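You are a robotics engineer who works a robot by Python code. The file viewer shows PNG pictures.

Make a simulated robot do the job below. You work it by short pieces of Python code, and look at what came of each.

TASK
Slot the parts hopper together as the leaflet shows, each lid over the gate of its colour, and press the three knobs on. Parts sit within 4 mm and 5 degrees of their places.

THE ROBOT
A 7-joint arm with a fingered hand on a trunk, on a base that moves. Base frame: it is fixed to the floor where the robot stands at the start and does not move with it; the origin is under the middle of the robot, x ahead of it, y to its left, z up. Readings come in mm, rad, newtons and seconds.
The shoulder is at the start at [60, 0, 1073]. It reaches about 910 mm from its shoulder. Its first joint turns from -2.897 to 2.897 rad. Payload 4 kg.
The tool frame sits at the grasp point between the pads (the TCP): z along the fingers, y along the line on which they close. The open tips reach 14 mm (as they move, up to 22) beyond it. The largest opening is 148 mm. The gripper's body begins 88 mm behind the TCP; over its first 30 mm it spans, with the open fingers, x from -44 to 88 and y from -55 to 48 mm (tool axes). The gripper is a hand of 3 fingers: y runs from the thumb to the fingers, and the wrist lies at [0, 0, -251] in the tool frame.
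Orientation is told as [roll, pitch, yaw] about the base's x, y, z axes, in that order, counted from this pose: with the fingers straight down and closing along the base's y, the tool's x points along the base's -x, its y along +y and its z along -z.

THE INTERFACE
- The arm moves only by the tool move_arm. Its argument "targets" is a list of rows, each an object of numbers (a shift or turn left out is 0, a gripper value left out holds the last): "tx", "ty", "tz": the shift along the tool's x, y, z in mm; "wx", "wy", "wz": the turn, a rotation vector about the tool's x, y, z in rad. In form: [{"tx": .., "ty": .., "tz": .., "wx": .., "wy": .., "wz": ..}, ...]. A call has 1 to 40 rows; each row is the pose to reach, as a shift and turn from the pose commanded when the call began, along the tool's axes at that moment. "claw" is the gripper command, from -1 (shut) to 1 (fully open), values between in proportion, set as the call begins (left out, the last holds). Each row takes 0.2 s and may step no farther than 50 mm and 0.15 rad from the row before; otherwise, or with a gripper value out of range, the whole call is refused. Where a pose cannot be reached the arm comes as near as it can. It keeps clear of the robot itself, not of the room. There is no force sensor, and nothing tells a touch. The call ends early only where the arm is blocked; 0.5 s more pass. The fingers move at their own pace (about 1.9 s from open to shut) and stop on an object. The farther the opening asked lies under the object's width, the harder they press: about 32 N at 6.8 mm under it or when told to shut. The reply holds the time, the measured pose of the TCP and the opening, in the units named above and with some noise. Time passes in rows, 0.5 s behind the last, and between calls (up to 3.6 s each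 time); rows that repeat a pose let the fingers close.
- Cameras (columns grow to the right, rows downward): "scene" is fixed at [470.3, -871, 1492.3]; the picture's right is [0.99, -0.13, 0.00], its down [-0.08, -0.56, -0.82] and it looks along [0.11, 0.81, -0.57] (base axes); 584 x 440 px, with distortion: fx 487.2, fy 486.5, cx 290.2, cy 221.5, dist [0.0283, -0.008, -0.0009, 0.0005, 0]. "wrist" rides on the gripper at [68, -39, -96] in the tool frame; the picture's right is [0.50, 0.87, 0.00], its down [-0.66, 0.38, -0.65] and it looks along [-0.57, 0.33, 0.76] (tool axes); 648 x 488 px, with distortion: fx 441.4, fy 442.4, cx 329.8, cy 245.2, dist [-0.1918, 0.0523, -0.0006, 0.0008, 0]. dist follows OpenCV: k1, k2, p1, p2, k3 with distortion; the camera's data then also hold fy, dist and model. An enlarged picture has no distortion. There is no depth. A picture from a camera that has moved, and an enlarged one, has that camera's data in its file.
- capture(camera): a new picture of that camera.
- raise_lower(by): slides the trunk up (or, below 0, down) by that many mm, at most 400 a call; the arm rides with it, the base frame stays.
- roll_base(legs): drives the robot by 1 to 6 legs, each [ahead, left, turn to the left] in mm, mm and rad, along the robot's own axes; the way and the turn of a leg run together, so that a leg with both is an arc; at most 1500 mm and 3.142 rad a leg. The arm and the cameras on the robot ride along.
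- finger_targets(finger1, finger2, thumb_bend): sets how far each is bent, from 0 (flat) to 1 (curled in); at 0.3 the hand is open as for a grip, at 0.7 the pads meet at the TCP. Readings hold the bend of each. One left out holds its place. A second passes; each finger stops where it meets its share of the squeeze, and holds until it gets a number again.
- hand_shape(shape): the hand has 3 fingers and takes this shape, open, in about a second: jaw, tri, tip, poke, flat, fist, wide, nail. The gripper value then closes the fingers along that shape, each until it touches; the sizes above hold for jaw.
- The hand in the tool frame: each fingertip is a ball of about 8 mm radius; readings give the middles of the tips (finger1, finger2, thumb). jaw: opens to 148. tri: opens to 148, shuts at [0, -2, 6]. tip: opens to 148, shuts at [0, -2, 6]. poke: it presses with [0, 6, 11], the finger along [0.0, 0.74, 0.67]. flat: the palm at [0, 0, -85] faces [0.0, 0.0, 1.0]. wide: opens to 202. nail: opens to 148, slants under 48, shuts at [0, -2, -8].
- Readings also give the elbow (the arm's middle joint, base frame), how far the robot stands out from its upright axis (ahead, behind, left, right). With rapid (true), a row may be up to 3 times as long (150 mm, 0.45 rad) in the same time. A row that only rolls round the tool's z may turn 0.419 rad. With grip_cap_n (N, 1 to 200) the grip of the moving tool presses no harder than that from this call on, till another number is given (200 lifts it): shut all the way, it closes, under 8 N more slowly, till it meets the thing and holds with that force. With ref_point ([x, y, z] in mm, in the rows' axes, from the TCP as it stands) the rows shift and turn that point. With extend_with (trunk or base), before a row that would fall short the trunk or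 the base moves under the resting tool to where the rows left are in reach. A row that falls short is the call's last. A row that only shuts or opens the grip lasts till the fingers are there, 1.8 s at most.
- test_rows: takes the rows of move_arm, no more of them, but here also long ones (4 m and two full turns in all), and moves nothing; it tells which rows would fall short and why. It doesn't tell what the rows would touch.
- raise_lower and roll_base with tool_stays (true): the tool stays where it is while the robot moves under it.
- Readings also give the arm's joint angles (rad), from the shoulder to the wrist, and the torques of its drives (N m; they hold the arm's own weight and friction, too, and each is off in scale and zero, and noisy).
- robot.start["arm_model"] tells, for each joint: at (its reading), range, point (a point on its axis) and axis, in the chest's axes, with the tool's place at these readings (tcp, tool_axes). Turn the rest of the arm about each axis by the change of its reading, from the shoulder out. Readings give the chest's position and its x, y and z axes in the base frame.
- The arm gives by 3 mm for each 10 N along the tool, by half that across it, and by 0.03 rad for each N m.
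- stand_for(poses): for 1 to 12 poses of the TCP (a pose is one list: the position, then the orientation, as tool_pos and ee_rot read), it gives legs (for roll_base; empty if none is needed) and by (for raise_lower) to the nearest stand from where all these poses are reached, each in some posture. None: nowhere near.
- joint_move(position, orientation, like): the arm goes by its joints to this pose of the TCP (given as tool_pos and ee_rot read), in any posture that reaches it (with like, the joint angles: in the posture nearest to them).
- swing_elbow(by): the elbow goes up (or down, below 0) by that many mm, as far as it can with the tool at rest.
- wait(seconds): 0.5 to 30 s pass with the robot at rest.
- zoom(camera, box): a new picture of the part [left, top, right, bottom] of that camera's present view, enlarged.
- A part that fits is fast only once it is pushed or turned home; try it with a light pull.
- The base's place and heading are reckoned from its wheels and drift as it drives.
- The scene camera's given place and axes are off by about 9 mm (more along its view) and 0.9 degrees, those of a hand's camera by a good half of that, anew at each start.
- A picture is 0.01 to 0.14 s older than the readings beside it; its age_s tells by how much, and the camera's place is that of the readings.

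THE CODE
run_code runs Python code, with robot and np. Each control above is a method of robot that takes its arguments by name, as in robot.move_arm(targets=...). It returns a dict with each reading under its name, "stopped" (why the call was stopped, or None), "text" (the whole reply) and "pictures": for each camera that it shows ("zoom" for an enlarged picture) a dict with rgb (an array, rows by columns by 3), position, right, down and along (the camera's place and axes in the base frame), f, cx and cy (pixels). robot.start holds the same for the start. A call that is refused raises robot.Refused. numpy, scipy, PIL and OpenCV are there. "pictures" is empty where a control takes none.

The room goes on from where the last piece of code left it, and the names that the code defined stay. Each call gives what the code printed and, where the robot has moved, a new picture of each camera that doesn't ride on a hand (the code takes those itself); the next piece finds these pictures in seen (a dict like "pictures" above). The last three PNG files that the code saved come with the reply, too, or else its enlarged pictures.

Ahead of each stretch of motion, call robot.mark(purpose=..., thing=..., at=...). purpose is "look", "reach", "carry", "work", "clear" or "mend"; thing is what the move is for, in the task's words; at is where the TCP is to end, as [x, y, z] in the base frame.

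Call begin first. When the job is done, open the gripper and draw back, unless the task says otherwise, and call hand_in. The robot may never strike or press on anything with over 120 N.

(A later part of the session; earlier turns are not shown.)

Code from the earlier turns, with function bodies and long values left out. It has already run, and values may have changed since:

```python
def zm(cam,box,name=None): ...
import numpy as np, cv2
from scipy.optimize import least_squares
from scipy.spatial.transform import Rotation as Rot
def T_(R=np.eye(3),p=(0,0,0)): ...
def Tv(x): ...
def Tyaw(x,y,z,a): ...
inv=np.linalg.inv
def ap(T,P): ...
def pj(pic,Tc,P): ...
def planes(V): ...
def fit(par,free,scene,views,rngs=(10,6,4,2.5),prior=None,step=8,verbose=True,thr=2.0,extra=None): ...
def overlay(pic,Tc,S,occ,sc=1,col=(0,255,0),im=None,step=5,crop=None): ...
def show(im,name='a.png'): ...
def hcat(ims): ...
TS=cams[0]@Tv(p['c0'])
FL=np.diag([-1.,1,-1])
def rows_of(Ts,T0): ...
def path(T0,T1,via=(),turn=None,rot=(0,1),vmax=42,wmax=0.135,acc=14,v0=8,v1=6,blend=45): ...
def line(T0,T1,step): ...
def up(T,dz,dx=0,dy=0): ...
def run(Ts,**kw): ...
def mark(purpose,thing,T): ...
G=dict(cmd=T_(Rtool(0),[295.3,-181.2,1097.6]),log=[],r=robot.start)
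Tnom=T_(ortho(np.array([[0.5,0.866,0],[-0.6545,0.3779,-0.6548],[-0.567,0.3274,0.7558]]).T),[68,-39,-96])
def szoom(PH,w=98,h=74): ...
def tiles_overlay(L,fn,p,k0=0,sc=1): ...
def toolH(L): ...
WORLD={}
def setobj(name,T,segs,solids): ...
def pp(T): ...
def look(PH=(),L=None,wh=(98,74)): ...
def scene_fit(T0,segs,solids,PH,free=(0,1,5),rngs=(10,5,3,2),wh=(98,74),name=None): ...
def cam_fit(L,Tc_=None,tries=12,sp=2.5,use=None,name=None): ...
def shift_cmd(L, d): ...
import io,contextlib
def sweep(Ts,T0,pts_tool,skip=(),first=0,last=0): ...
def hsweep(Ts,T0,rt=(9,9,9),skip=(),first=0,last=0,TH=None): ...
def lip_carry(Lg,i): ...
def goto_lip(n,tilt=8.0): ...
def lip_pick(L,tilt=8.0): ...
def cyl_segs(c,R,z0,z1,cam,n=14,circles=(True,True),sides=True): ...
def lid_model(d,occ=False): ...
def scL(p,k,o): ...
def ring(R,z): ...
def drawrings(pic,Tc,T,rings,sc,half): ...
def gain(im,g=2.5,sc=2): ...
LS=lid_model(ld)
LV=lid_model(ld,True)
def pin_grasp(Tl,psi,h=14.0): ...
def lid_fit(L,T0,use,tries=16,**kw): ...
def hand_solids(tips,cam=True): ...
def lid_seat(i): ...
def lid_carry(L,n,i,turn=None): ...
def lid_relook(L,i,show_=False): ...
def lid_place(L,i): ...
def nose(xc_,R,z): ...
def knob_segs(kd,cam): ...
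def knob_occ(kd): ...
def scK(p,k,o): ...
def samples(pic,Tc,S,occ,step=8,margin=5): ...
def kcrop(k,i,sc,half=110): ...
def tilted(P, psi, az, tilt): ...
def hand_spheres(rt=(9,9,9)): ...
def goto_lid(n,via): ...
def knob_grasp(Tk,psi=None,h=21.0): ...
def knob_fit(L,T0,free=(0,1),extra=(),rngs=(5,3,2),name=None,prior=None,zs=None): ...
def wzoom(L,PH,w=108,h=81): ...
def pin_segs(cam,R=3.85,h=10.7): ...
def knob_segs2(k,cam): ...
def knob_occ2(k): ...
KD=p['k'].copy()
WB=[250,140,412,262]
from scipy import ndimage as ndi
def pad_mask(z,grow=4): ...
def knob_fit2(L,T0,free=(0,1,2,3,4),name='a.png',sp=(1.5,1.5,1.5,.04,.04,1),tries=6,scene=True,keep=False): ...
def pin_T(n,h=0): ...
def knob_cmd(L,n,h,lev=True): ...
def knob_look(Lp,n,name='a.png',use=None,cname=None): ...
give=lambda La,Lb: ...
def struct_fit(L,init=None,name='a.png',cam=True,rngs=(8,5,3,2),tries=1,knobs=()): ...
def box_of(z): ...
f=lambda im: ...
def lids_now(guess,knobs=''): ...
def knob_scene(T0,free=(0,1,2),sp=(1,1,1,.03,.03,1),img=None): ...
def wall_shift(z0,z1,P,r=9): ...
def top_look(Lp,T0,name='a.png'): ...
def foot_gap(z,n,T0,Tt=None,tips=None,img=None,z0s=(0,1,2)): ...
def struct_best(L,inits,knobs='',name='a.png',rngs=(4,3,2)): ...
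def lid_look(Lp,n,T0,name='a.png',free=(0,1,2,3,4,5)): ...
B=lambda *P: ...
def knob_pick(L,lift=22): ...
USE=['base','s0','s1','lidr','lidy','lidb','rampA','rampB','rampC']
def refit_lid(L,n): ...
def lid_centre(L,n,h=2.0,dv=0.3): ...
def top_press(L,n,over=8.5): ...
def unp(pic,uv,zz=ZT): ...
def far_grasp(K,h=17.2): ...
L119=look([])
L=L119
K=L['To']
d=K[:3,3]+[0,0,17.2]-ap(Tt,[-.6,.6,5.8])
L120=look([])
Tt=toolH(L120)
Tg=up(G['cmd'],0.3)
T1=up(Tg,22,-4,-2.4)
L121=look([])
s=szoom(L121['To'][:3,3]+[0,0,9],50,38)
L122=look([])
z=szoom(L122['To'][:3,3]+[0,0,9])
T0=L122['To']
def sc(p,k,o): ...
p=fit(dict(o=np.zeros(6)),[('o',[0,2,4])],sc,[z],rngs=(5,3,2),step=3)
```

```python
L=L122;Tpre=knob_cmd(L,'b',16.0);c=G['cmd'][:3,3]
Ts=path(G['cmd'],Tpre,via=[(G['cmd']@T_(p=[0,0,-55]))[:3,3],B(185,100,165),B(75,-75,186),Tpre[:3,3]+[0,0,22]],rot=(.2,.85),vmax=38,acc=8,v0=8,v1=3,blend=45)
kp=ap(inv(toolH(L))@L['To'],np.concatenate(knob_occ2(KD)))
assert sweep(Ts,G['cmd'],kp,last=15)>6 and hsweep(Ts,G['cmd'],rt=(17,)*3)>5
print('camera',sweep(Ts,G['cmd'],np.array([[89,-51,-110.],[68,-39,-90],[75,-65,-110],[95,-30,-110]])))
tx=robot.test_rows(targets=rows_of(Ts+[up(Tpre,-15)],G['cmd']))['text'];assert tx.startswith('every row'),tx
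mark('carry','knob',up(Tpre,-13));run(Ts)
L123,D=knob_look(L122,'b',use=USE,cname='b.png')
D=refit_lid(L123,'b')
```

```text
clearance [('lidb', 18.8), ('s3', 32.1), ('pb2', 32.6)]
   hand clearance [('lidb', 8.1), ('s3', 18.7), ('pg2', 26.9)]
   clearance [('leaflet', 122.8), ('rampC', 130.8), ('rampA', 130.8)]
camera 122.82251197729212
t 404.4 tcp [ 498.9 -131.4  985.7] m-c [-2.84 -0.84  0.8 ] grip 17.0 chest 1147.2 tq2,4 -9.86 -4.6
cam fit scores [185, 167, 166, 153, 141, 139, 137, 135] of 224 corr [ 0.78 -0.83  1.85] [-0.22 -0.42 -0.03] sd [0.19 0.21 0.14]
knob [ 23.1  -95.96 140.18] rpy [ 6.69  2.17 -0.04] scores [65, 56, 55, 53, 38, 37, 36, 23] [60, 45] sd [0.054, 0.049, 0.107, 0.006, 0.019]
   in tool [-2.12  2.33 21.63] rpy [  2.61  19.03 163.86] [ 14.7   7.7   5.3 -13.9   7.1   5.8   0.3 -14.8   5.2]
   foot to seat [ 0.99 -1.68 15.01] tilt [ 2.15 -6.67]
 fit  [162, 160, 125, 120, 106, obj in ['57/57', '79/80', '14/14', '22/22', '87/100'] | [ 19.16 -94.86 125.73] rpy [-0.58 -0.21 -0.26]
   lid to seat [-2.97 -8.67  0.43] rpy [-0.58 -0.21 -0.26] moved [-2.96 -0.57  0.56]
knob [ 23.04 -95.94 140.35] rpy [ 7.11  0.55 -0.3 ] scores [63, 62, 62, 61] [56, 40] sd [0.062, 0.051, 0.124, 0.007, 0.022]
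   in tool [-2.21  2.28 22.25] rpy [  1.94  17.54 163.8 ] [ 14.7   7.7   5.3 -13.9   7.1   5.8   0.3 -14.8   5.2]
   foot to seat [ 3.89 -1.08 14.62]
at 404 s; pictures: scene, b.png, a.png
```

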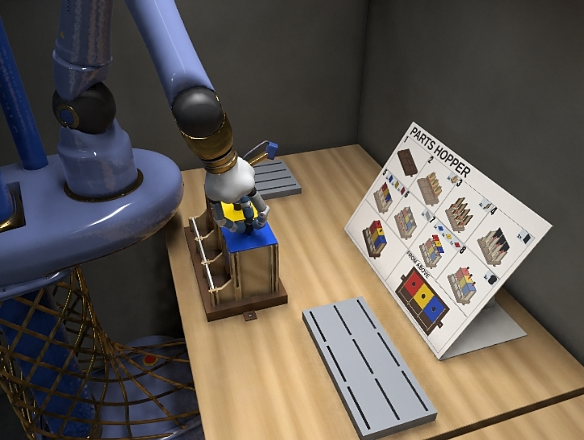

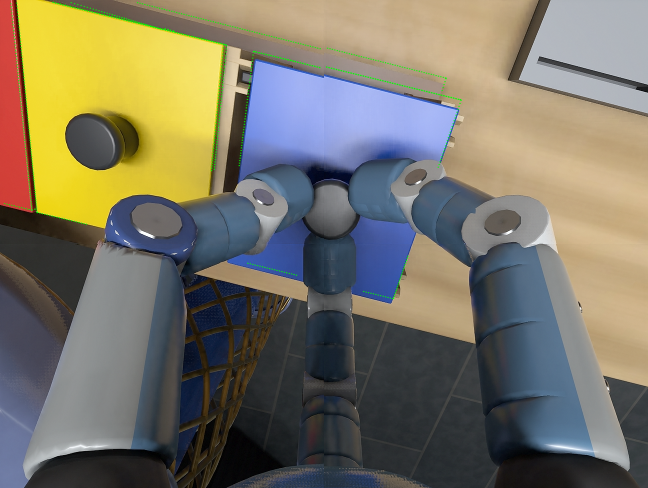

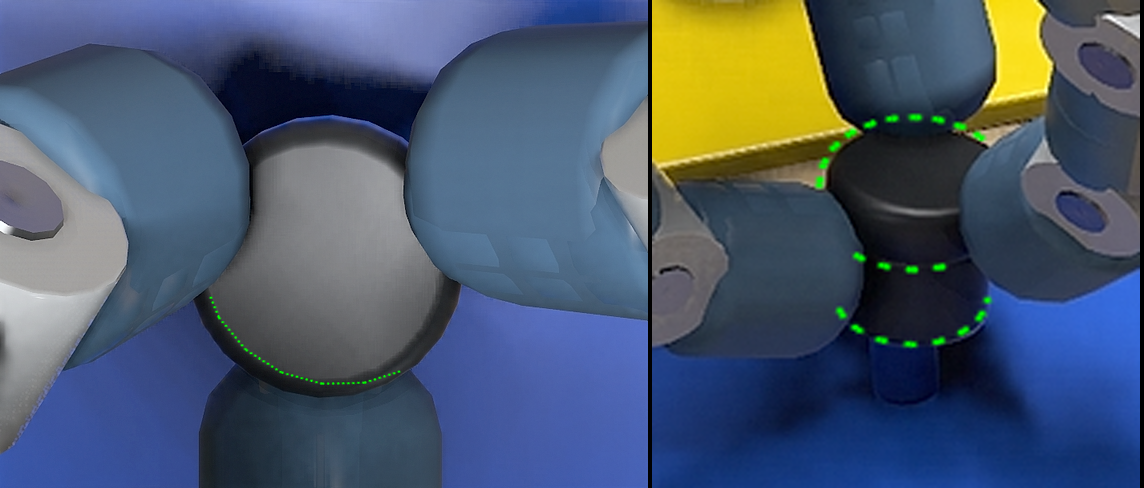

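```python
setobj('lidb',up(lid_seat(2),.1,0,-8.2),LS,LV)
for n in 'byr':
    o=WORLD.pop('lid'+n);T0=o['T']
    if n!='b': setobj('tmp',T0,[],knob_occ2(KD))
    T=scene_fit(T0,LS,LV,[T0[:3,3]],free=(0,1,5),rngs=(4,3,2));WORLD.pop('tmp',None)
    setobj('lid'+n,T if n!='r' else T0,LS,list(LV)+(knob_occ2(KD) if n!='b' else []));print(n,pp(inv(lid_seat('ryb'.index(n)))@T))
cam_fit(L123,tries=40,sp=2.0,use=['base','lidr','lidy','lidb','rackW'],name='b.png')
show(tiles_overlay(L123,lambda p,k,o:(L123['Tc'],np.concatenate([WORLD[n]['S'] for n in ['base','lidr','lidy','lidb','rackW','s2','s3']]),sum([WORLD[n]['O'] for n in WORLD],[])),None,sc=1),'b.png')
z=L123['kz'][0]['rgb'];print([z[y,x].tolist() for x,y in ((100,150),(550,150),(330,450),(330,70),(150,420),(560,400),(330,20),(330,260),(330,130))])
```

```text
fit: ['115/127 in, med 0.22']
scene fit [ 22.14 -93.94 125.41] rpy [0.   0.   0.31] moved [0.01 0.45 0.  ]
b [ 0.01 -7.75  0.1 ] rpy [0.   0.   0.31]
fit: ['2/2 in, med 0.00']
scene fit [ 21.44   0.7  125.63] rpy [0.27 0.2  3.72] moved [-0.03  0.54  0.  ]
y [-0.7   0.7   0.32] rpy [0.27 0.2  3.72]
fit: ['0/0 in, med 0.00']
scene fit [ 21.44  85.47 125.63] rpy [ 0.15 -0.02  0.1 ] moved [0. 0. 0.]
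r [-0.51 -0.61  0.33] rpy [ 0.15 -0.02  0.1 ]
cam fit scores [228, 222, 221, 218, 217, 216, 216, 207] of 286 corr [-2.03 -3.13  0.33] [-0.13  0.47 -0.12] sd [0.18 0.1  0.12]
[[67, 97, 127], [66, 96, 125], [46, 64, 82], [32, 39, 68], [37, 57, 126], [56, 76, 156], [111, 126, 189], [110, 112, 115], [36, 36, 39]]
at 404 s; pictures: b.png
```

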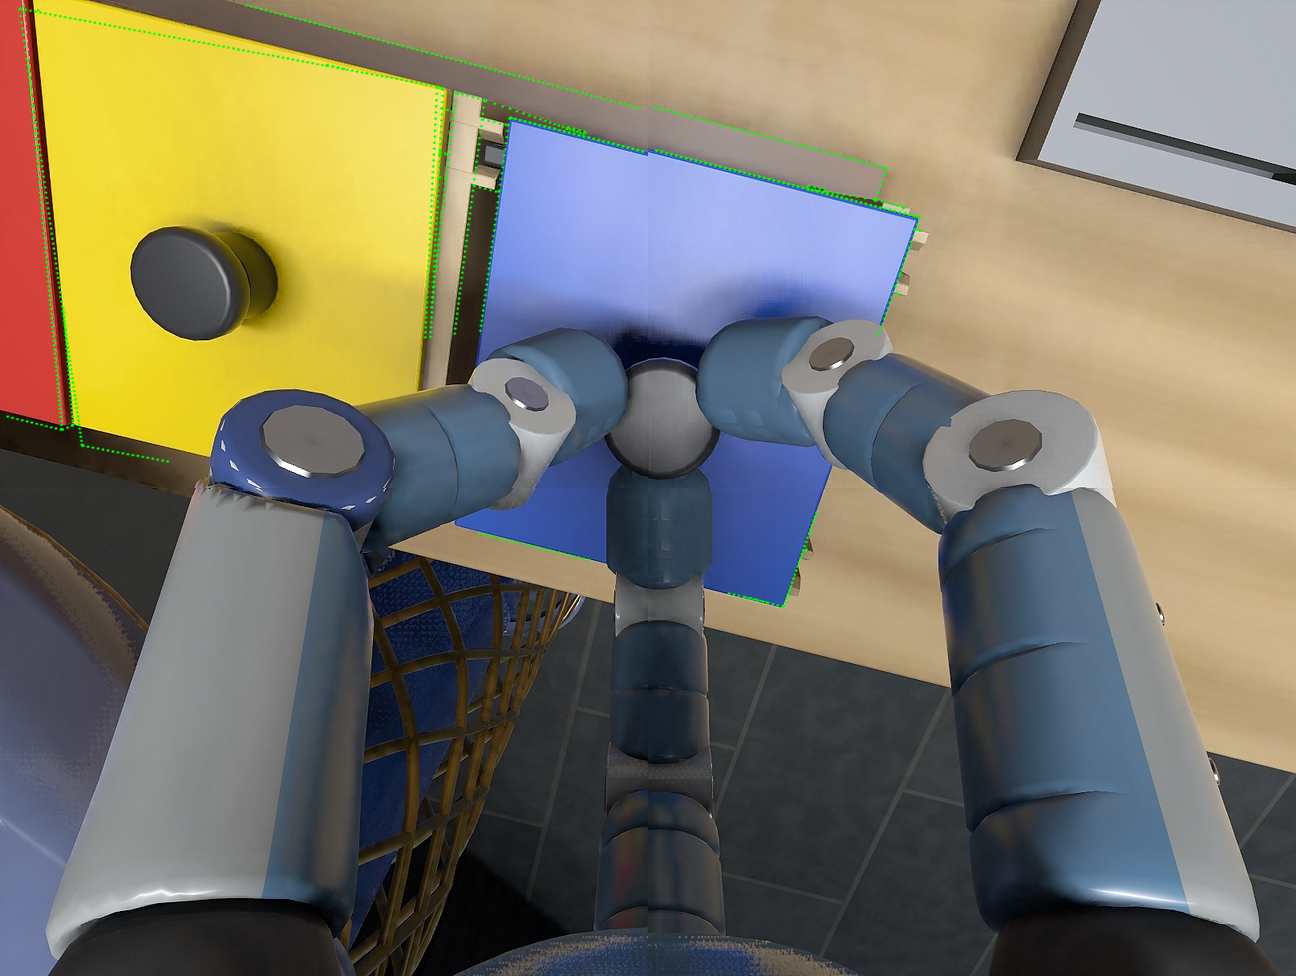

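```python
def pad_mask(z,grow=4):
    im=cv2.GaussianBlur(z['rgb'].astype(np.float32),(0,0),1.5);R_,G_,B_=im[...,0],im[...,1],im[...,2]
    m=((G_-R_)/(G_+8)>0.085)&((G_-R_)>0.37*(B_-R_))
    m=ndi.binary_opening(m,iterations=3);lab,n=ndi.label(m);sz=ndi.sum(m,lab,range(1,n+1));m=np.isin(lab,1+np.nonzero(sz>600)[0])
    return ndi.binary_dilation(m,iterations=grow)
setobj('lidy',up(lid_seat(1),.3,-.7,0.2)@Tv([0,0,0,0,0,.005]),LS,list(LV)+knob_occ2(KD))
cam_fit(L123,Tc_=L123['Tc'],tries=12,sp=1.0,use=['base','lidr','lidy','lidb'])
knob_fit2(L123,toolH(L123)@inv(toolH(L122))@L122['To'],keep=True,tries=40,sp=(1.5,1.5,1.,.08,.08,1))
print('foot to seat',L123['To'][:3,3]-pin_T('b')[:3,3],'tilt',np.degrees(L123['To'][:2,2]))
z=L123['kz'];show(hcat([(255*(z[0]['rgb']/255.)**.45).astype(np.uint8),cv2.resize((255*(z[1]['rgb'][161:281,232:352]/255.)**.5).astype(np.uint8),(488,488),interpolation=cv2.INTER_CUBIC)]),'b.png')
```

```text
cam fit scores [242, 231, 229, 212, 211, 209, 209, 202] of 278 corr [-0.02 -1.47 -0.58] [-0.33  0.03  0.06] sd [0.17 0.09 0.11]
knob [ 23.72 -95.11 138.27] rpy [1.16 4.34 0.26] scores [131, 130, 121, 119, 119, 116, 116, 115, 115, 115, 114, 114, 114, 114, 114, 114, 114, 114, 114, 113, 111, 111, 111, 111, 110, 110, 106, 105, 98, 81, 79, 75, 75, 75, 68, 68, 64, 62, 60, 58] [134, 45] sd [0.029, 0.018, 0.088, 0.002, 0.002]
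   in tool [-5.27  4.03 23.21] rpy [  7.41  21.15 164.27] [ 14.7   7.7   5.3 -13.9   7.1   5.8   0.3 -14.8   5.2]
foot to seat [ 1.58 -1.17 12.86] tilt [ 4.34 -1.14]
at 404 s; pictures: a.png, b.png
```

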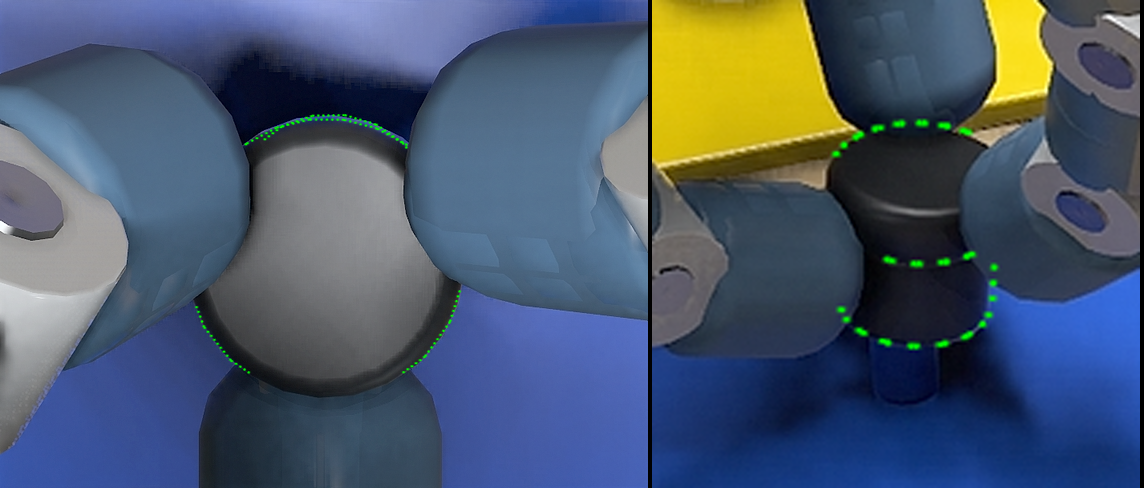

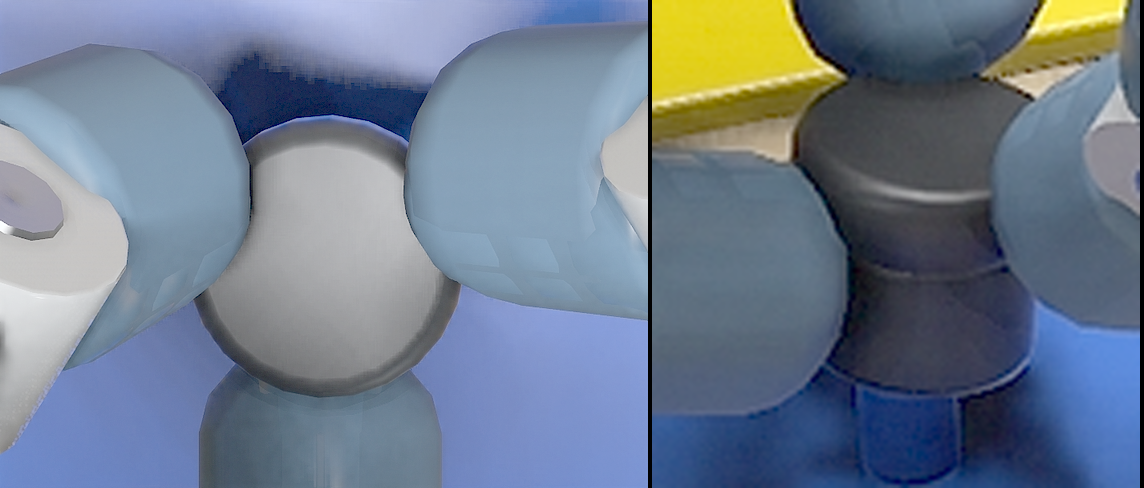

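```python
def knob_fit3(L,T0,tilts=((0,0),),name='a.png',dzs=(0,),keep=True):
    """as knob_fit2, from a grid of starts, with the scene view weighted like the wrist view"""
    if not keep or 'kz' not in L: L['kz']=[zm('wrist',WB),szoom(ap(T0,[0,0,6]))]
    w,s=L['kz'];w['mask']=pad_mask(w,2)
    s2=dict(s);k=3;s2['rgb']=cv2.resize(s['rgb'][141:301,212:372],None,fx=k,fy=k,interpolation=cv2.INTER_CUBIC)
    s2.update(f=s['f']*k,cx=(s['cx']-212+.5)*k-.5,cy=(s['cy']-141+.5)*k-.5);s2.pop('fl',None)
    m=np.zeros(s2['rgb'].shape[:2],np.uint8);Tt=toolH(L);c=ap(T0,[0,0,15])
    for t in L['r']['fingertips']:
        P=ap(Tt,np.array(t,float))
        if np.linalg.norm(P-TS[:3,3])<np.linalg.norm(c-TS[:3,3]):
            q=pj(s2,TS,P[None])[0];cv2.circle(m,(int(q[0]),int(q[1])),int(s2['f']*9.0/np.linalg.norm(P-TS[:3,3])),1,-1)
    s2['mask']=m>0;pics=[w,s2];M=T_(p=[0,0,15.]);T0=Tyaw(*(ap(T0,[0,0,15])-[0,0,15]),0)
    def sc(p,k,o):
        T=T0@M@Tv(p['o'])@inv(M);C=L['Tc'] if k==0 else TS
        return C,ap(T,knob_segs2(KD,ap(inv(T),C[:3,3]))),([planes(ap(T,v)) for v in knob_occ2(KD)] if o else [])
    G['margin']=1;res=[]
    try:
        for tu,tv in tilts:
            for dz in dzs:
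                x=np.r_[0,0,dz,-np.radians(tv),np.radians(tu),0]
                p=fit(dict(o=x),[('o',[0,1,2,3,4])],sc,pics,rngs=(12,8,5,3),step=4,prior={'o':(0,np.r_[3,3,3,.3,.3,1])},verbose=False)
                res.append(([int(np.exp(-0.5*(o[2]/1.5)**2).sum()) for o in p['_obs']],p))
        res.sort(key=lambda a:-sum(a[0]))
        for s_,p in res[:5]:
            T=T0@M@Tv(p['o'])@inv(M);print(s_,[len(o[0]) for o in p['_obs']],T[:3,3].round(2),np.degrees(T[:2,2]).round(1))
        p=res[0][1];T=T0@M@Tv(p['o'])@inv(M);L['To']=T;print('   in tool',pp(inv(toolH(L))@T@T_(FL)))
        if name: show(hcat([overlay(v,*sc(p,i,1)) for i,v in enumerate(pics)]),name)
    finally: G['margin']=5
    return T
knob_fit3(L123,L123['To'],tilts=[(a,b) for a in (4,7,10) for b in (-3,1,5)],dzs=(-1,0,1))
print('foot to seat',L123['To'][:3,3]-pin_T('b')[:3,3])
```

```text
[99, 77] [138, 105] [ 23.46 -94.3  138.36] [ 6.3 -4.3]
[99, 76] [130, 105] [ 23.39 -94.18 138.31] [ 6.6 -4.7]
[99, 76] [137, 98] [ 23.49 -94.4  138.33] [ 6.1 -3.7]
[100, 74] [138, 96] [ 23.5  -94.42 138.31] [ 6.  -3.5]
[98, 76] [136, 99] [ 23.48 -94.37 138.33] [ 6.1 -3.8]
   in tool [-5.74  3.33 23.16] rpy [  4.38  23.12 164.62]
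foot to seat [ 1.32 -0.36 12.95]
at 404 s; pictures: a.png
```

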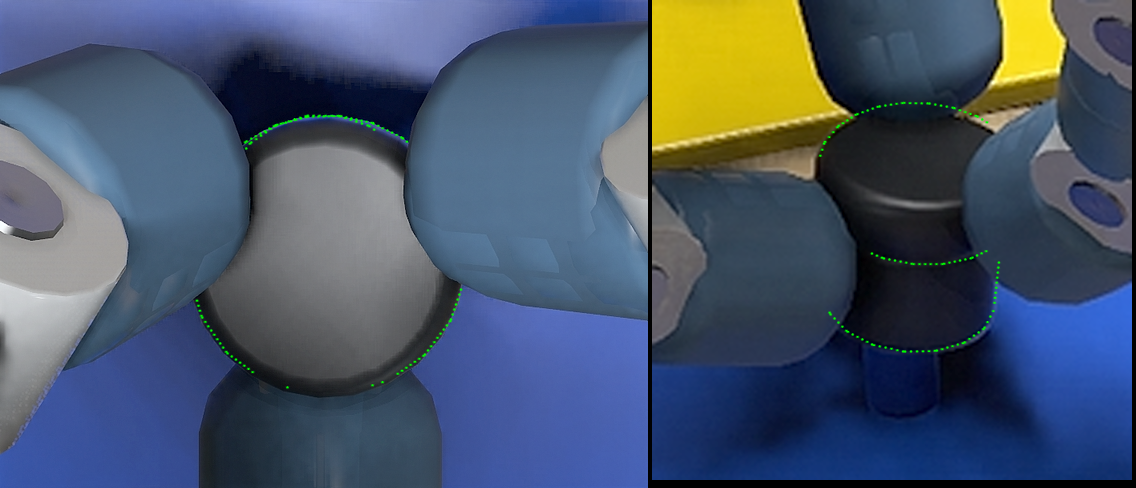

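```python
P0=ap(L123['To'],[0,0,7])
zs=[szoom(P0,49,37) for _ in range(5)]
SA=dict(zs[0]);SA['rgb']=np.mean([z['rgb'].astype(float) for z in zs],0).astype(np.uint8);print(SA['f'],SA['rgb'].shape)
big=cv2.resize((255*(SA['rgb'][101:341,172:412]/255.)**.5).astype(np.uint8),None,fx=4,fy=4,interpolation=cv2.INTER_CUBIC)
def draw(T,col,im):
    S=ap(T,knob_segs2(KD,ap(inv(T),TS[:3,3])))
    for s in S:
        q=((pj(SA,TS,s)-[172,101]+.5)*4-.5);cv2.line(im,tuple(int(v) for v in q[0]),tuple(int(v) for v in q[1]),col,1,cv2.LINE_AA)
    return im
show(hcat([big,draw(L123['To'],(0,255,0),big.copy())]),'a.png')
```

```text
5805.1 (443, 584, 3)
at 404 s; pictures: a.png
```

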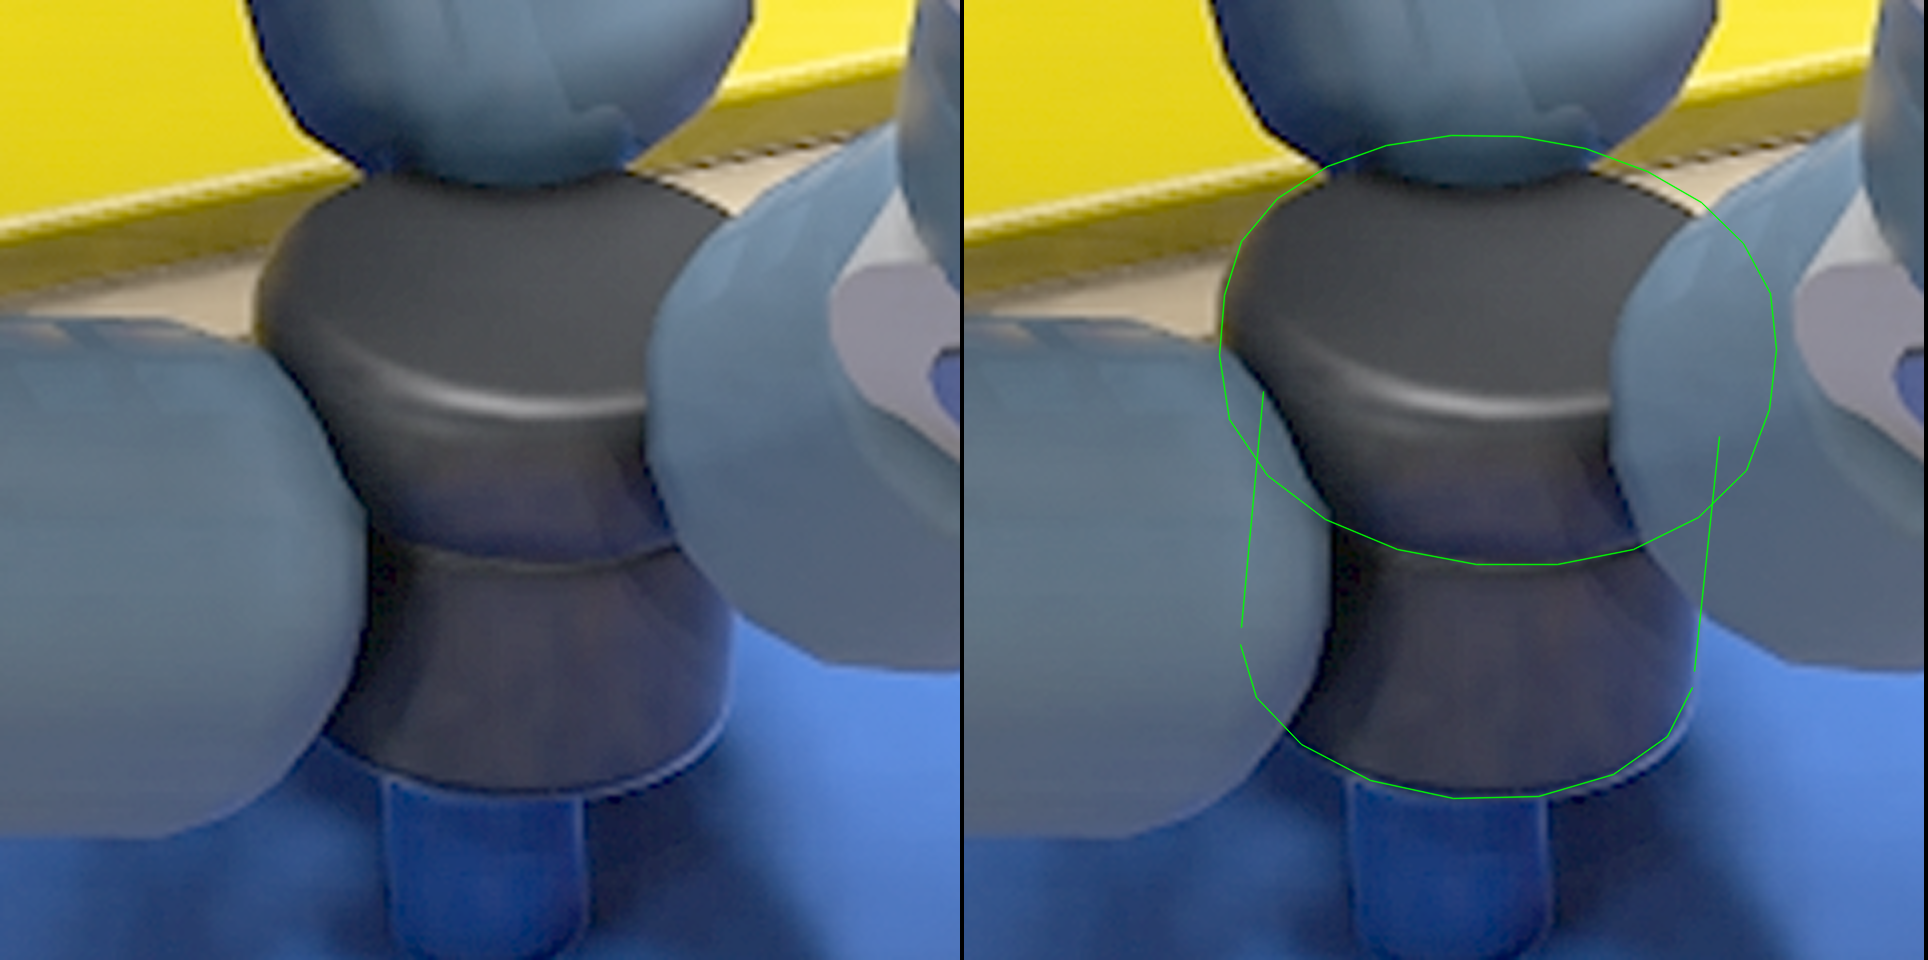

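```python
def segdist(P,Q):  # signed-free distance of points to polyline segments Q (n,2,2)
    a,b=Q[:,0],Q[:,1];d=b-a;t=np.clip(((P[:,None]-a)*d).sum(-1)/(d*d).sum(-1),0,1);return np.linalg.norm(P[:,None]-(a+t[...,None]*d),axis=-1).min(1)
cv_=lambda A:(np.array(A,float)+.5)/4-.5+[172,101]
Pcap=cv_([(253,320),(258,285),(278,245),(310,208),(355,180),(640,172),(690,192),(730,215),(440,550),(510,562),(570,563),(620,558),(675,544)])
Pst=cv_([(320,738),(380,776),(450,795),(520,800),(600,797),(660,780),(710,745),(730,705),(733,650),(734,620)])
Pw=np.array([(195,300),(215,340),(250,372),(415,368),(445,330),(460,290),(330,116),(290,122),(260,137),(370,122),(400,141)],float)
M=T_(p=[0,0,15.]);Tb=Tyaw(*(ap(L123['To'],[0,0,15])-[0,0,15]),0);w=L123['kz'][0]
def res(x):
    T=Tb@M@Tv(np.r_[x,0])@inv(M);out=[]
    S=ap(T,knob_segs2(KD,ap(inv(T),TS[:3,3])));Q=pj(SA,TS,S.reshape(-1,3)).reshape(-1,2,2)
    out+=list(segdist(Pcap,Q[10:])/6.26/.12)+list(segdist(Pst,Q[:10])/6.26/.12)
    S=ap(T,knob_segs2(KD,ap(inv(T),L123['Tc'][:3,3])));Q=pj(w,L123['Tc'],S.reshape(-1,3)).reshape(-1,2,2)
    out+=list(segdist(Pw,Q[10:])/12.5/.15);return np.array(out)
sols=[]
for tv in (-5,0,5,10):
    s=least_squares(res,[0,0,0,-np.radians(tv),.1],x_scale=[1,1,1,.05,.05]);T=Tb@M@Tv(np.r_[s.x,0])@inv(M);sols.append((s.cost,T))
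    print(round(s.cost,1),T[:3,3].round(2),np.degrees(T[:2,2]).round(1),'sd',np.sqrt(np.diag(np.linalg.inv(s.jac.T@s.jac)))*[1,1,1,57,57])
Tm=min(sols,key=lambda a:a[0])[1];print('foot to seat',Tm[:3,3]-pin_T('b')[:3,3],'in tool',pp(inv(toolH(L123))@Tm@T_(FL)))
S=ap(Tm,knob_segs2(KD,ap(inv(Tm),L123['Tc'][:3,3])));w2=dict(w);w2.pop('mask')
show(hcat([cv2.resize(draw(Tm,(0,255,0),big.copy()),(720,720),interpolation=cv2.INTER_AREA),overlay(w2,L123['Tc'],S,[])]),'a.png')
```

```text
12.2 [ 23.25 -95.13 138.17] [ 6.2 -1.6] sd [0.04 0.06 0.06 0.34 0.36]
12.2 [ 23.25 -95.13 138.17] [ 6.2 -1.6] sd [0.04 0.06 0.06 0.34 0.36]
12.2 [ 23.25 -95.13 138.17] [ 6.2 -1.6] sd [0.04 0.06 0.06 0.34 0.36]
12.2 [ 23.25 -95.13 138.17] [ 6.2 -1.6] sd [0.04 0.06 0.06 0.34 0.36]
foot to seat [ 1.11 -1.19 12.76] in tool [-5.72  4.2  23.17] rpy [  7.14  23.   164.76]
at 404 s; pictures: a.png
```

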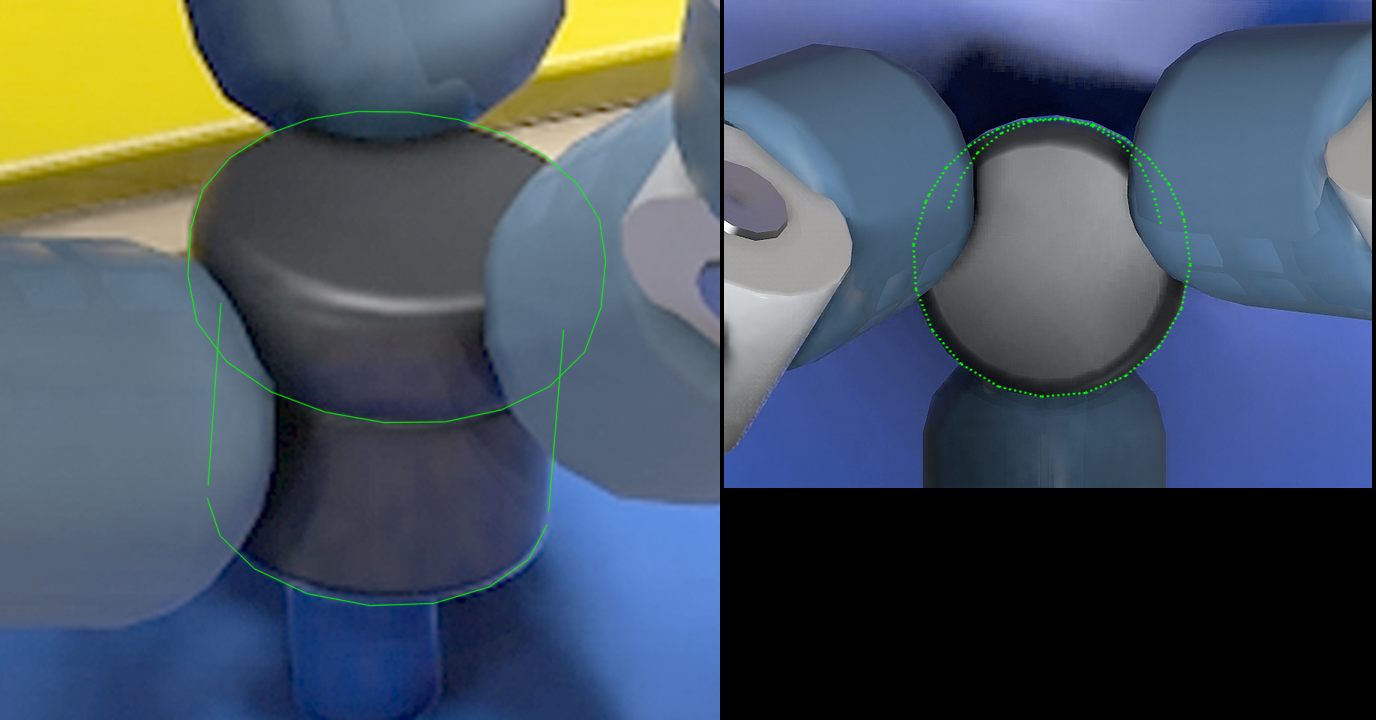

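```python
L123['To']=Tm
T=knob_cmd(L123,'b',12.3);print(pp(inv(G['cmd'])@T))
Kt=inv(toolH(L123))@Tm;F=T_(p=Kt[:3,3])
A,Bq=G['cmd']@F,T@F;dR=Rot.from_matrix(A[:3,:3].T@Bq[:3,:3]).as_rotvec()
Ts=[T_(A[:3,:3]@Rot.from_rotvec(dR*s).as_matrix(),A[:3,3]+(Bq[:3,3]-A[:3,3])*s)@inv(F) for s in (.15,.4,.65,.87,1)]
assert hsweep(Ts,G['cmd'],rt=(17,)*3)>2
tx=robot.test_rows(targets=rows_of(Ts+[up(T,-12)],G['cmd']))['text'];assert tx.startswith('every row'),tx
run(Ts)
def blue_look(Lp,name='a.png'):
    L=look([]);cam_fit(L,tries=30,sp=2.0,use=['base','lidr','lidy','lidb'],name='b.png')
    T0=L['Tc']@inv(Lp['Tc'])@Lp['To'];print('carried',T0[:3,3]-pin_T('b')[:3,3],np.degrees(T0[:2,2]));t=np.degrees(T0[:2,2])
    knob_fit3(L,T0,tilts=[(t[0]+a,t[1]+b) for a in (0,2) for b in (-1.5,1.5)],dzs=(0,-.6),name=name)
    D=L['To'][:3,3]-pin_T('b')[:3,3];print('foot to seat',D);return L,D
L124,D=blue_look(L123)
```

```text
[-4.17 -0.62 -0.24] rpy [ 0.43  6.28 -1.31]
   hand clearance [('lidb', 7.7), ('s3', 16.7), ('pg2', 23.8)]
t 405.8 tcp [ 495.7 -129.3  986.2] m-c [-2.01  0.13  1.88] grip 17.0 chest 1147.2 tq2,4 -9.11 -4.4
cam fit scores [193, 189, 185, 184, 177, 176, 175, 171] of 247 corr [ 2.26 -0.74  2.33] [-0.31 -0.57 -0.41] sd [0.18 0.13 0.12]
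carried [-2.09 -0.74 10.38] [ 0.17 -1.13]
[114, 35] [129, 52] [ 20.24 -94.25 137.23] [ 0.1 -3. ]
[113, 34] [128, 54] [ 20.25 -94.32 137.19] [ 0.  -2.7]
[114, 32] [128, 51] [ 20.19 -94.13 137.17] [ 0.3 -3.5]
[112, 33] [127, 53] [ 20.41 -95.05 137.34] [-0.5  0.1]
[112, 33] [126, 52] [ 20.4  -95.05 137.34] [-0.4  0. ]
   in tool [-5.2   3.41 21.99] rpy [  5.36  22.9  164.95]
foot to seat [-1.9  -0.31 11.82]
at 406 s; pictures: scene, b.png, a.png
```

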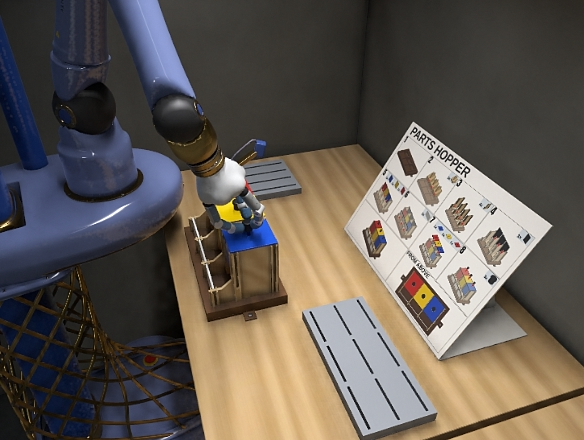

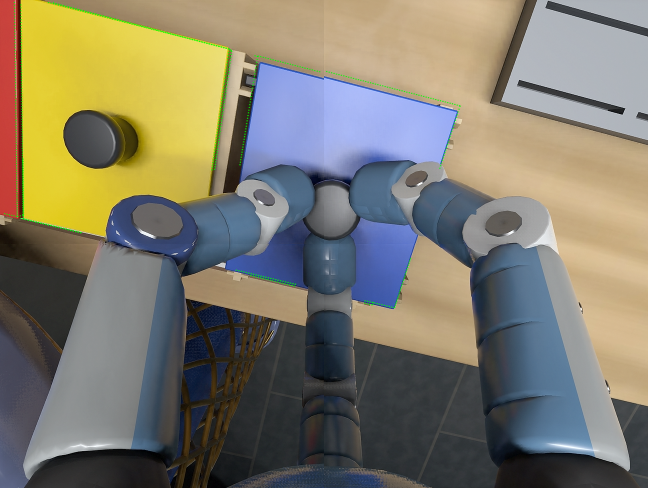

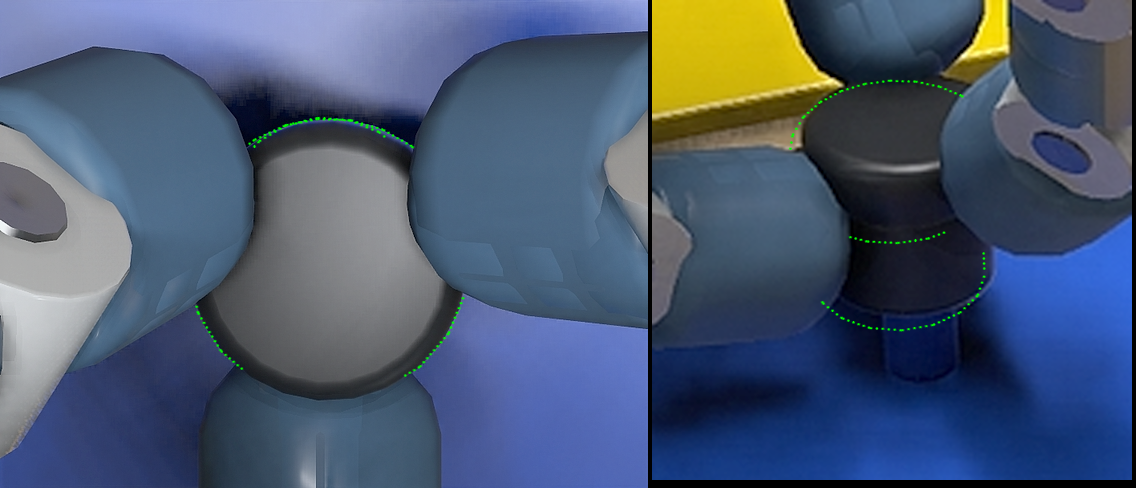

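```python
Tc0=L123['Tc']@inv(L123['cmd']@Tnom)@(L124['cmd']@Tnom)
cam_fit(L124,Tc_=Tc0,tries=40,sp=1.5,use=['lidb'])
show(tiles_overlay(L124,lambda p,k,o:(L124['Tc'],np.concatenate([WORLD[n]['S'] for n in ['base','lidr','lidy','lidb','rackW','s2']]),sum([WORLD[n]['O'] for n in WORLD],[])),None,sc=1),'b.png')
T0=L124['Tc']@inv(L123['Tc'])@L123['To'];print('carried',T0[:3,3]-pin_T('b')[:3,3],np.degrees(T0[:2,2]));t=np.degrees(T0[:2,2])
knob_fit3(L124,T0,tilts=[(t[0]+a,t[1]+b) for a in (-1,1) for b in (-1.5,1.5)],dzs=(0,.8))
D=L124['To'][:3,3]-pin_T('b')[:3,3];print('foot to seat',D)
```

```text
cam fit scores [78, 76, 76, 76, 76, 76, 76, 76] of 83 corr [-0.31  0.88  0.46] [-0.06 -0.11 -0.21] sd [0.65 0.56 0.13]
carried [-0.41  0.17 12.31] [ 0.09 -0.16]
[102, 71] [132, 92] [ 21.79 -93.34 138.09] [-0.1 -2.2]
[100, 73] [129, 97] [ 21.73 -93.21 138.07] [ 0.2 -2.8]
[101, 71] [131, 91] [ 21.8  -93.38 138.1 ] [-0.1 -2. ]
[99, 73] [129, 97] [ 21.74 -93.21 138.07] [ 0.2 -2.8]
[103, 64] [130, 86] [ 21.91 -93.91 138.21] [-0.4 -0. ]
   in tool [-5.67  3.7  22.9 ] rpy [  5.17  22.8  164.96]
foot to seat [-0.35  0.6  12.69]
at 406 s; pictures: b.png, a.png
```

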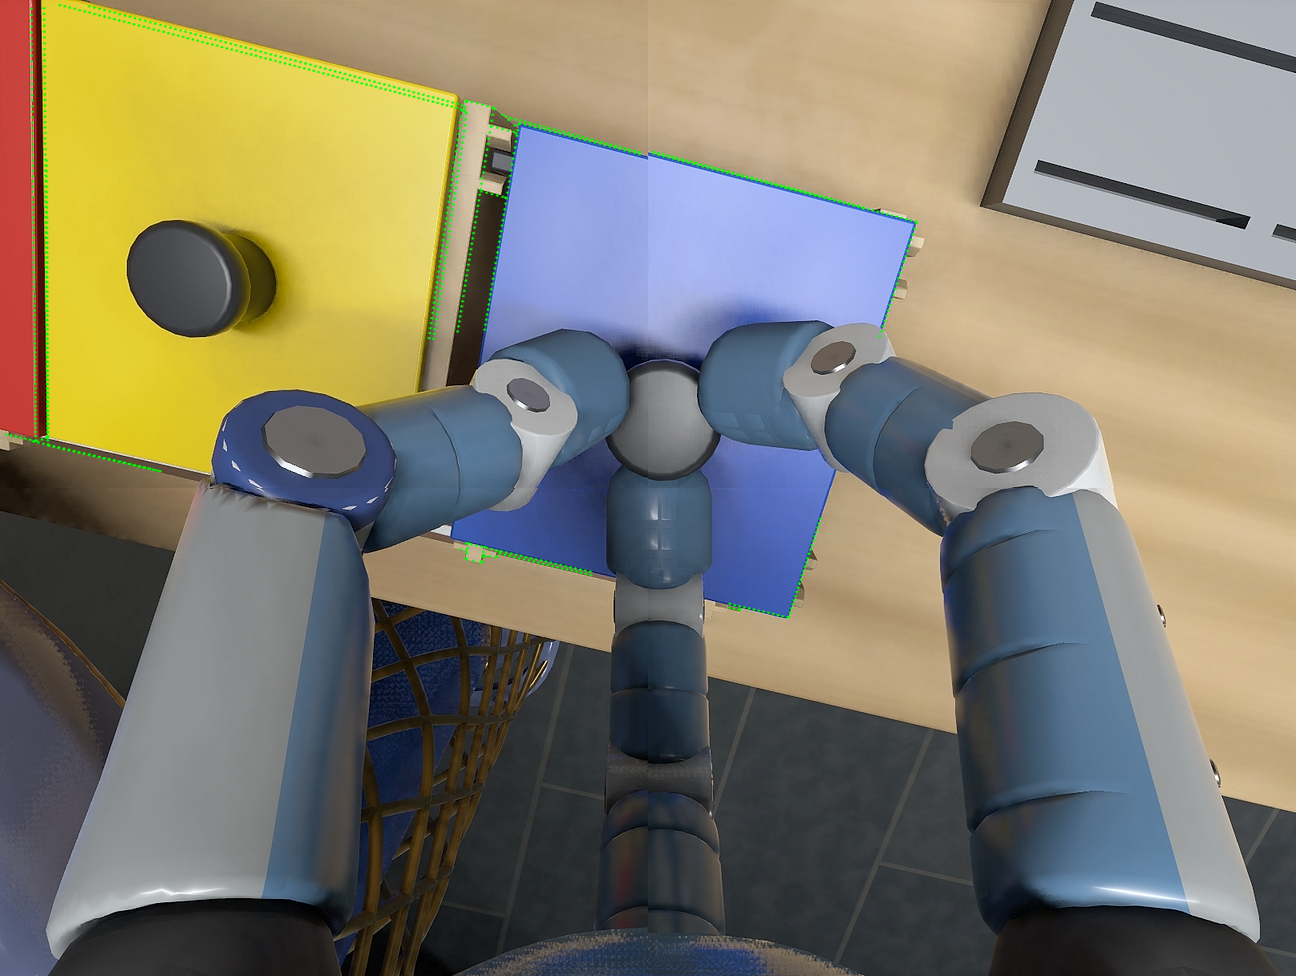

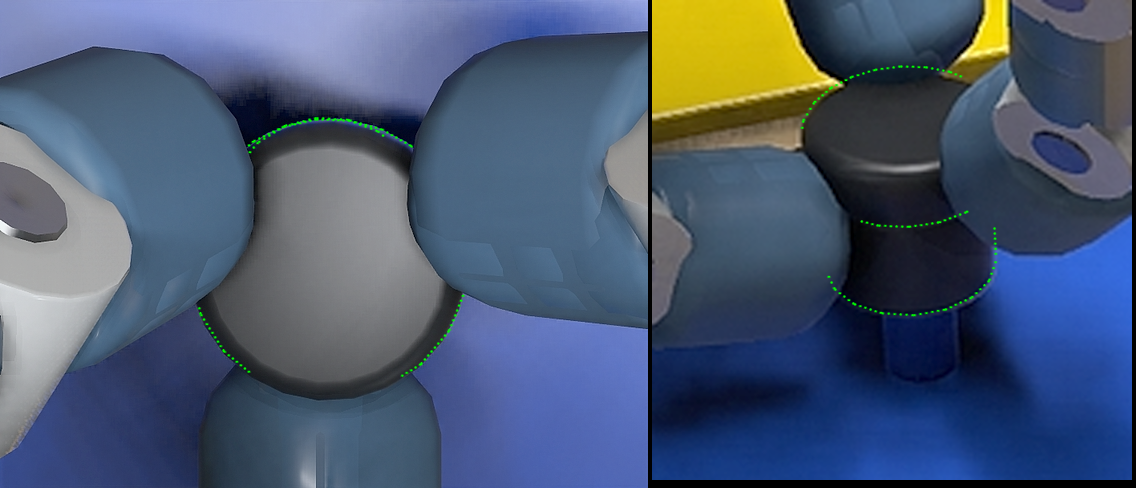

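```python
T=shift_cmd(L124,[0.35,-0.3,4.0-12.5])
mark('work','knob',up(T,-3))
run(line(G['cmd'],T,1.6))
def blue_look(Lp,name='a.png'):
    L=look([]);Tc0=Lp['Tc']@inv(Lp['cmd']@Tnom)@(L['cmd']@Tnom);T0=WORLD['lidb']['T'];o=WORLD.pop('lidb')
    with contextlib.redirect_stdout(io.StringIO()): Tl=scene_fit(T0,LS,LV,[T0[:3,3]],free=(0,1,5),rngs=(4,3,2))
    setobj('lidb',Tl,LS,LV);print('lid',pp(inv(lid_seat(2))@Tl))
    cam_fit(L,Tc_=Tc0,tries=24,sp=1.5,use=['lidb'],name='b.png')
    T0=L['Tc']@inv(Lp['Tc'])@Lp['To'];print('carried',T0[:3,3]-pin_T('b')[:3,3],np.degrees(T0[:2,2]));t=np.degrees(T0[:2,2])
    knob_fit3(L,T0,tilts=[(t[0]+a,t[1]+b) for a in (-1,1) for b in (0,2)],dzs=(0,.8),name=name)
    D=L['To'][:3,3]-pin_T('b')[:3,3];print('foot to seat',D);return L,D
L125,D=blue_look(L124)
```

```text
t 407.2 tcp [ 496.9 -130.4  982.3] m-c [-1.21 -0.74  6.48] grip 17.8 chest 1150.1 tq2,4 -4.42 -1.32
lid [-0.42 -7.99  0.1 ] rpy [0.   0.   0.61]
cam fit scores [80, 80, 80, 80, 80, 80, 80, 79] of 86 corr [ 0.77  1.89 -3.96] [ 0.18 -0.1  -0.05] sd [0.7  0.59 0.14]
carried [ 0.36 -0.22  8.43] [-0.22 -2.36]
[89, 89] [127, 113] [ 22.35 -94.41 134.89] [-0.4 -1.5]
[89, 89] [127, 113] [ 22.35 -94.41 134.89] [-0.4 -1.5]
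[89, 88] [125, 113] [ 22.35 -94.42 134.89] [-0.4 -1.5]
[88, 89] [127, 113] [ 22.35 -94.4  134.88] [-0.5 -1.5]
[89, 88] [127, 113] [ 22.35 -94.41 134.89] [-0.4 -1.5]
   in tool [-5.06  3.4  22.05] rpy [  6.01  22.58 164.94]
foot to seat [ 0.65 -0.23  9.48]
at 407 s; pictures: scene, b.png, a.png
```

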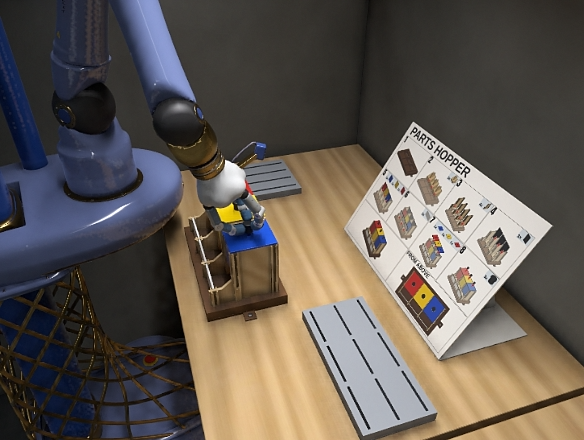

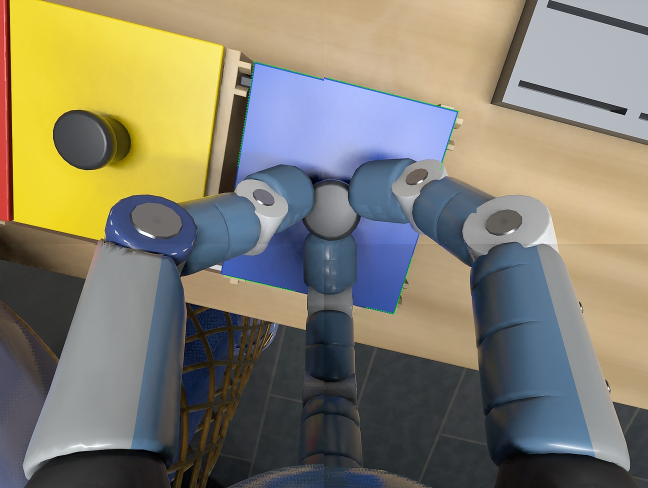

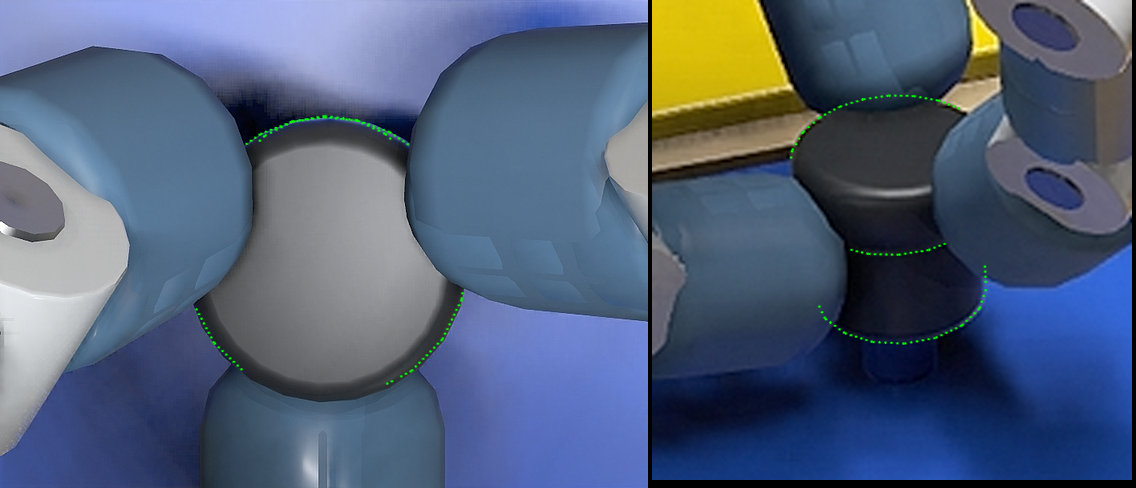

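```python
T=shift_cmd(L125,[-0.55,0.35,6.9])
mark('mend','knob',T)
run(line(G['cmd'],T,2.0))
L126,D=blue_look(L125)
def pin_and_foot(L,name='c.png'):
    zs=[szoom(pin_T('b',12)[:3,3],49,37) for _ in range(4)];S=dict(zs[0]);S['rgb']=np.mean([z['rgb'].astype(float) for z in zs],0).astype(np.uint8)
    im=cv2.resize((255*(S['rgb'][101:341,172:412]/255.)**.5).astype(np.uint8),None,fx=4,fy=4,interpolation=cv2.INTER_CUBIC);im2=im.copy()
    for T,sg in ((L['To'],knob_segs2(KD,ap(inv(L['To']),TS[:3,3]))),(pin_T('b'),pin_segs(ap(inv(pin_T('b')),TS[:3,3]),3.95,10.))):
        for s in ap(T,sg):
            q=((pj(S,TS,s)-[172,101]+.5)*4-.5);cv2.line(im2,tuple(int(v) for v in q[0]),tuple(int(v) for v in q[1]),(0,255,0),1,cv2.LINE_AA)
    show(hcat([im,im2]),name);return S
SB=pin_and_foot(L126)
```

```text
t 408.4 tcp [ 494.9 -130.5  985.1] m-c [-2.61 -1.08  2.38] grip 18.3 chest 1149.8 tq2,4 -9.17 -4.55
lid [-1.06 -7.93  0.1 ] rpy [0.   0.   0.48]
cam fit scores [81, 81, 81, 80, 80, 79, 79, 79] of 84 corr [ 0.75 -0.8   3.22] [ 0.04 -0.24 -0.04] sd [0.69 0.57 0.13]
carried [ 0.69  0.11 13.04] [-0.42 -1.76]
[91, 51] [116, 70] [ 21.61 -94.62 137.21] [-0.6 -0.5]
[90, 50] [118, 66] [ 21.6  -94.61 137.25] [-0.6 -0.5]
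[107, 29] [121, 46] [ 21.77 -94.65 138.46] [-0.7 -0. ]
[106, 29] [119, 43] [ 21.69 -94.32 138.44] [-0.4 -1.2]
[105, 30] [119, 43] [ 21.66 -94.14 138.37] [-0.3 -2. ]
   in tool [-5.41  4.3  23.05] rpy [  7.21  22.38 164.87]
foot to seat [ 0.54 -0.51 11.81]
at 408 s; pictures: scene, b.png, a.png, c.png
```

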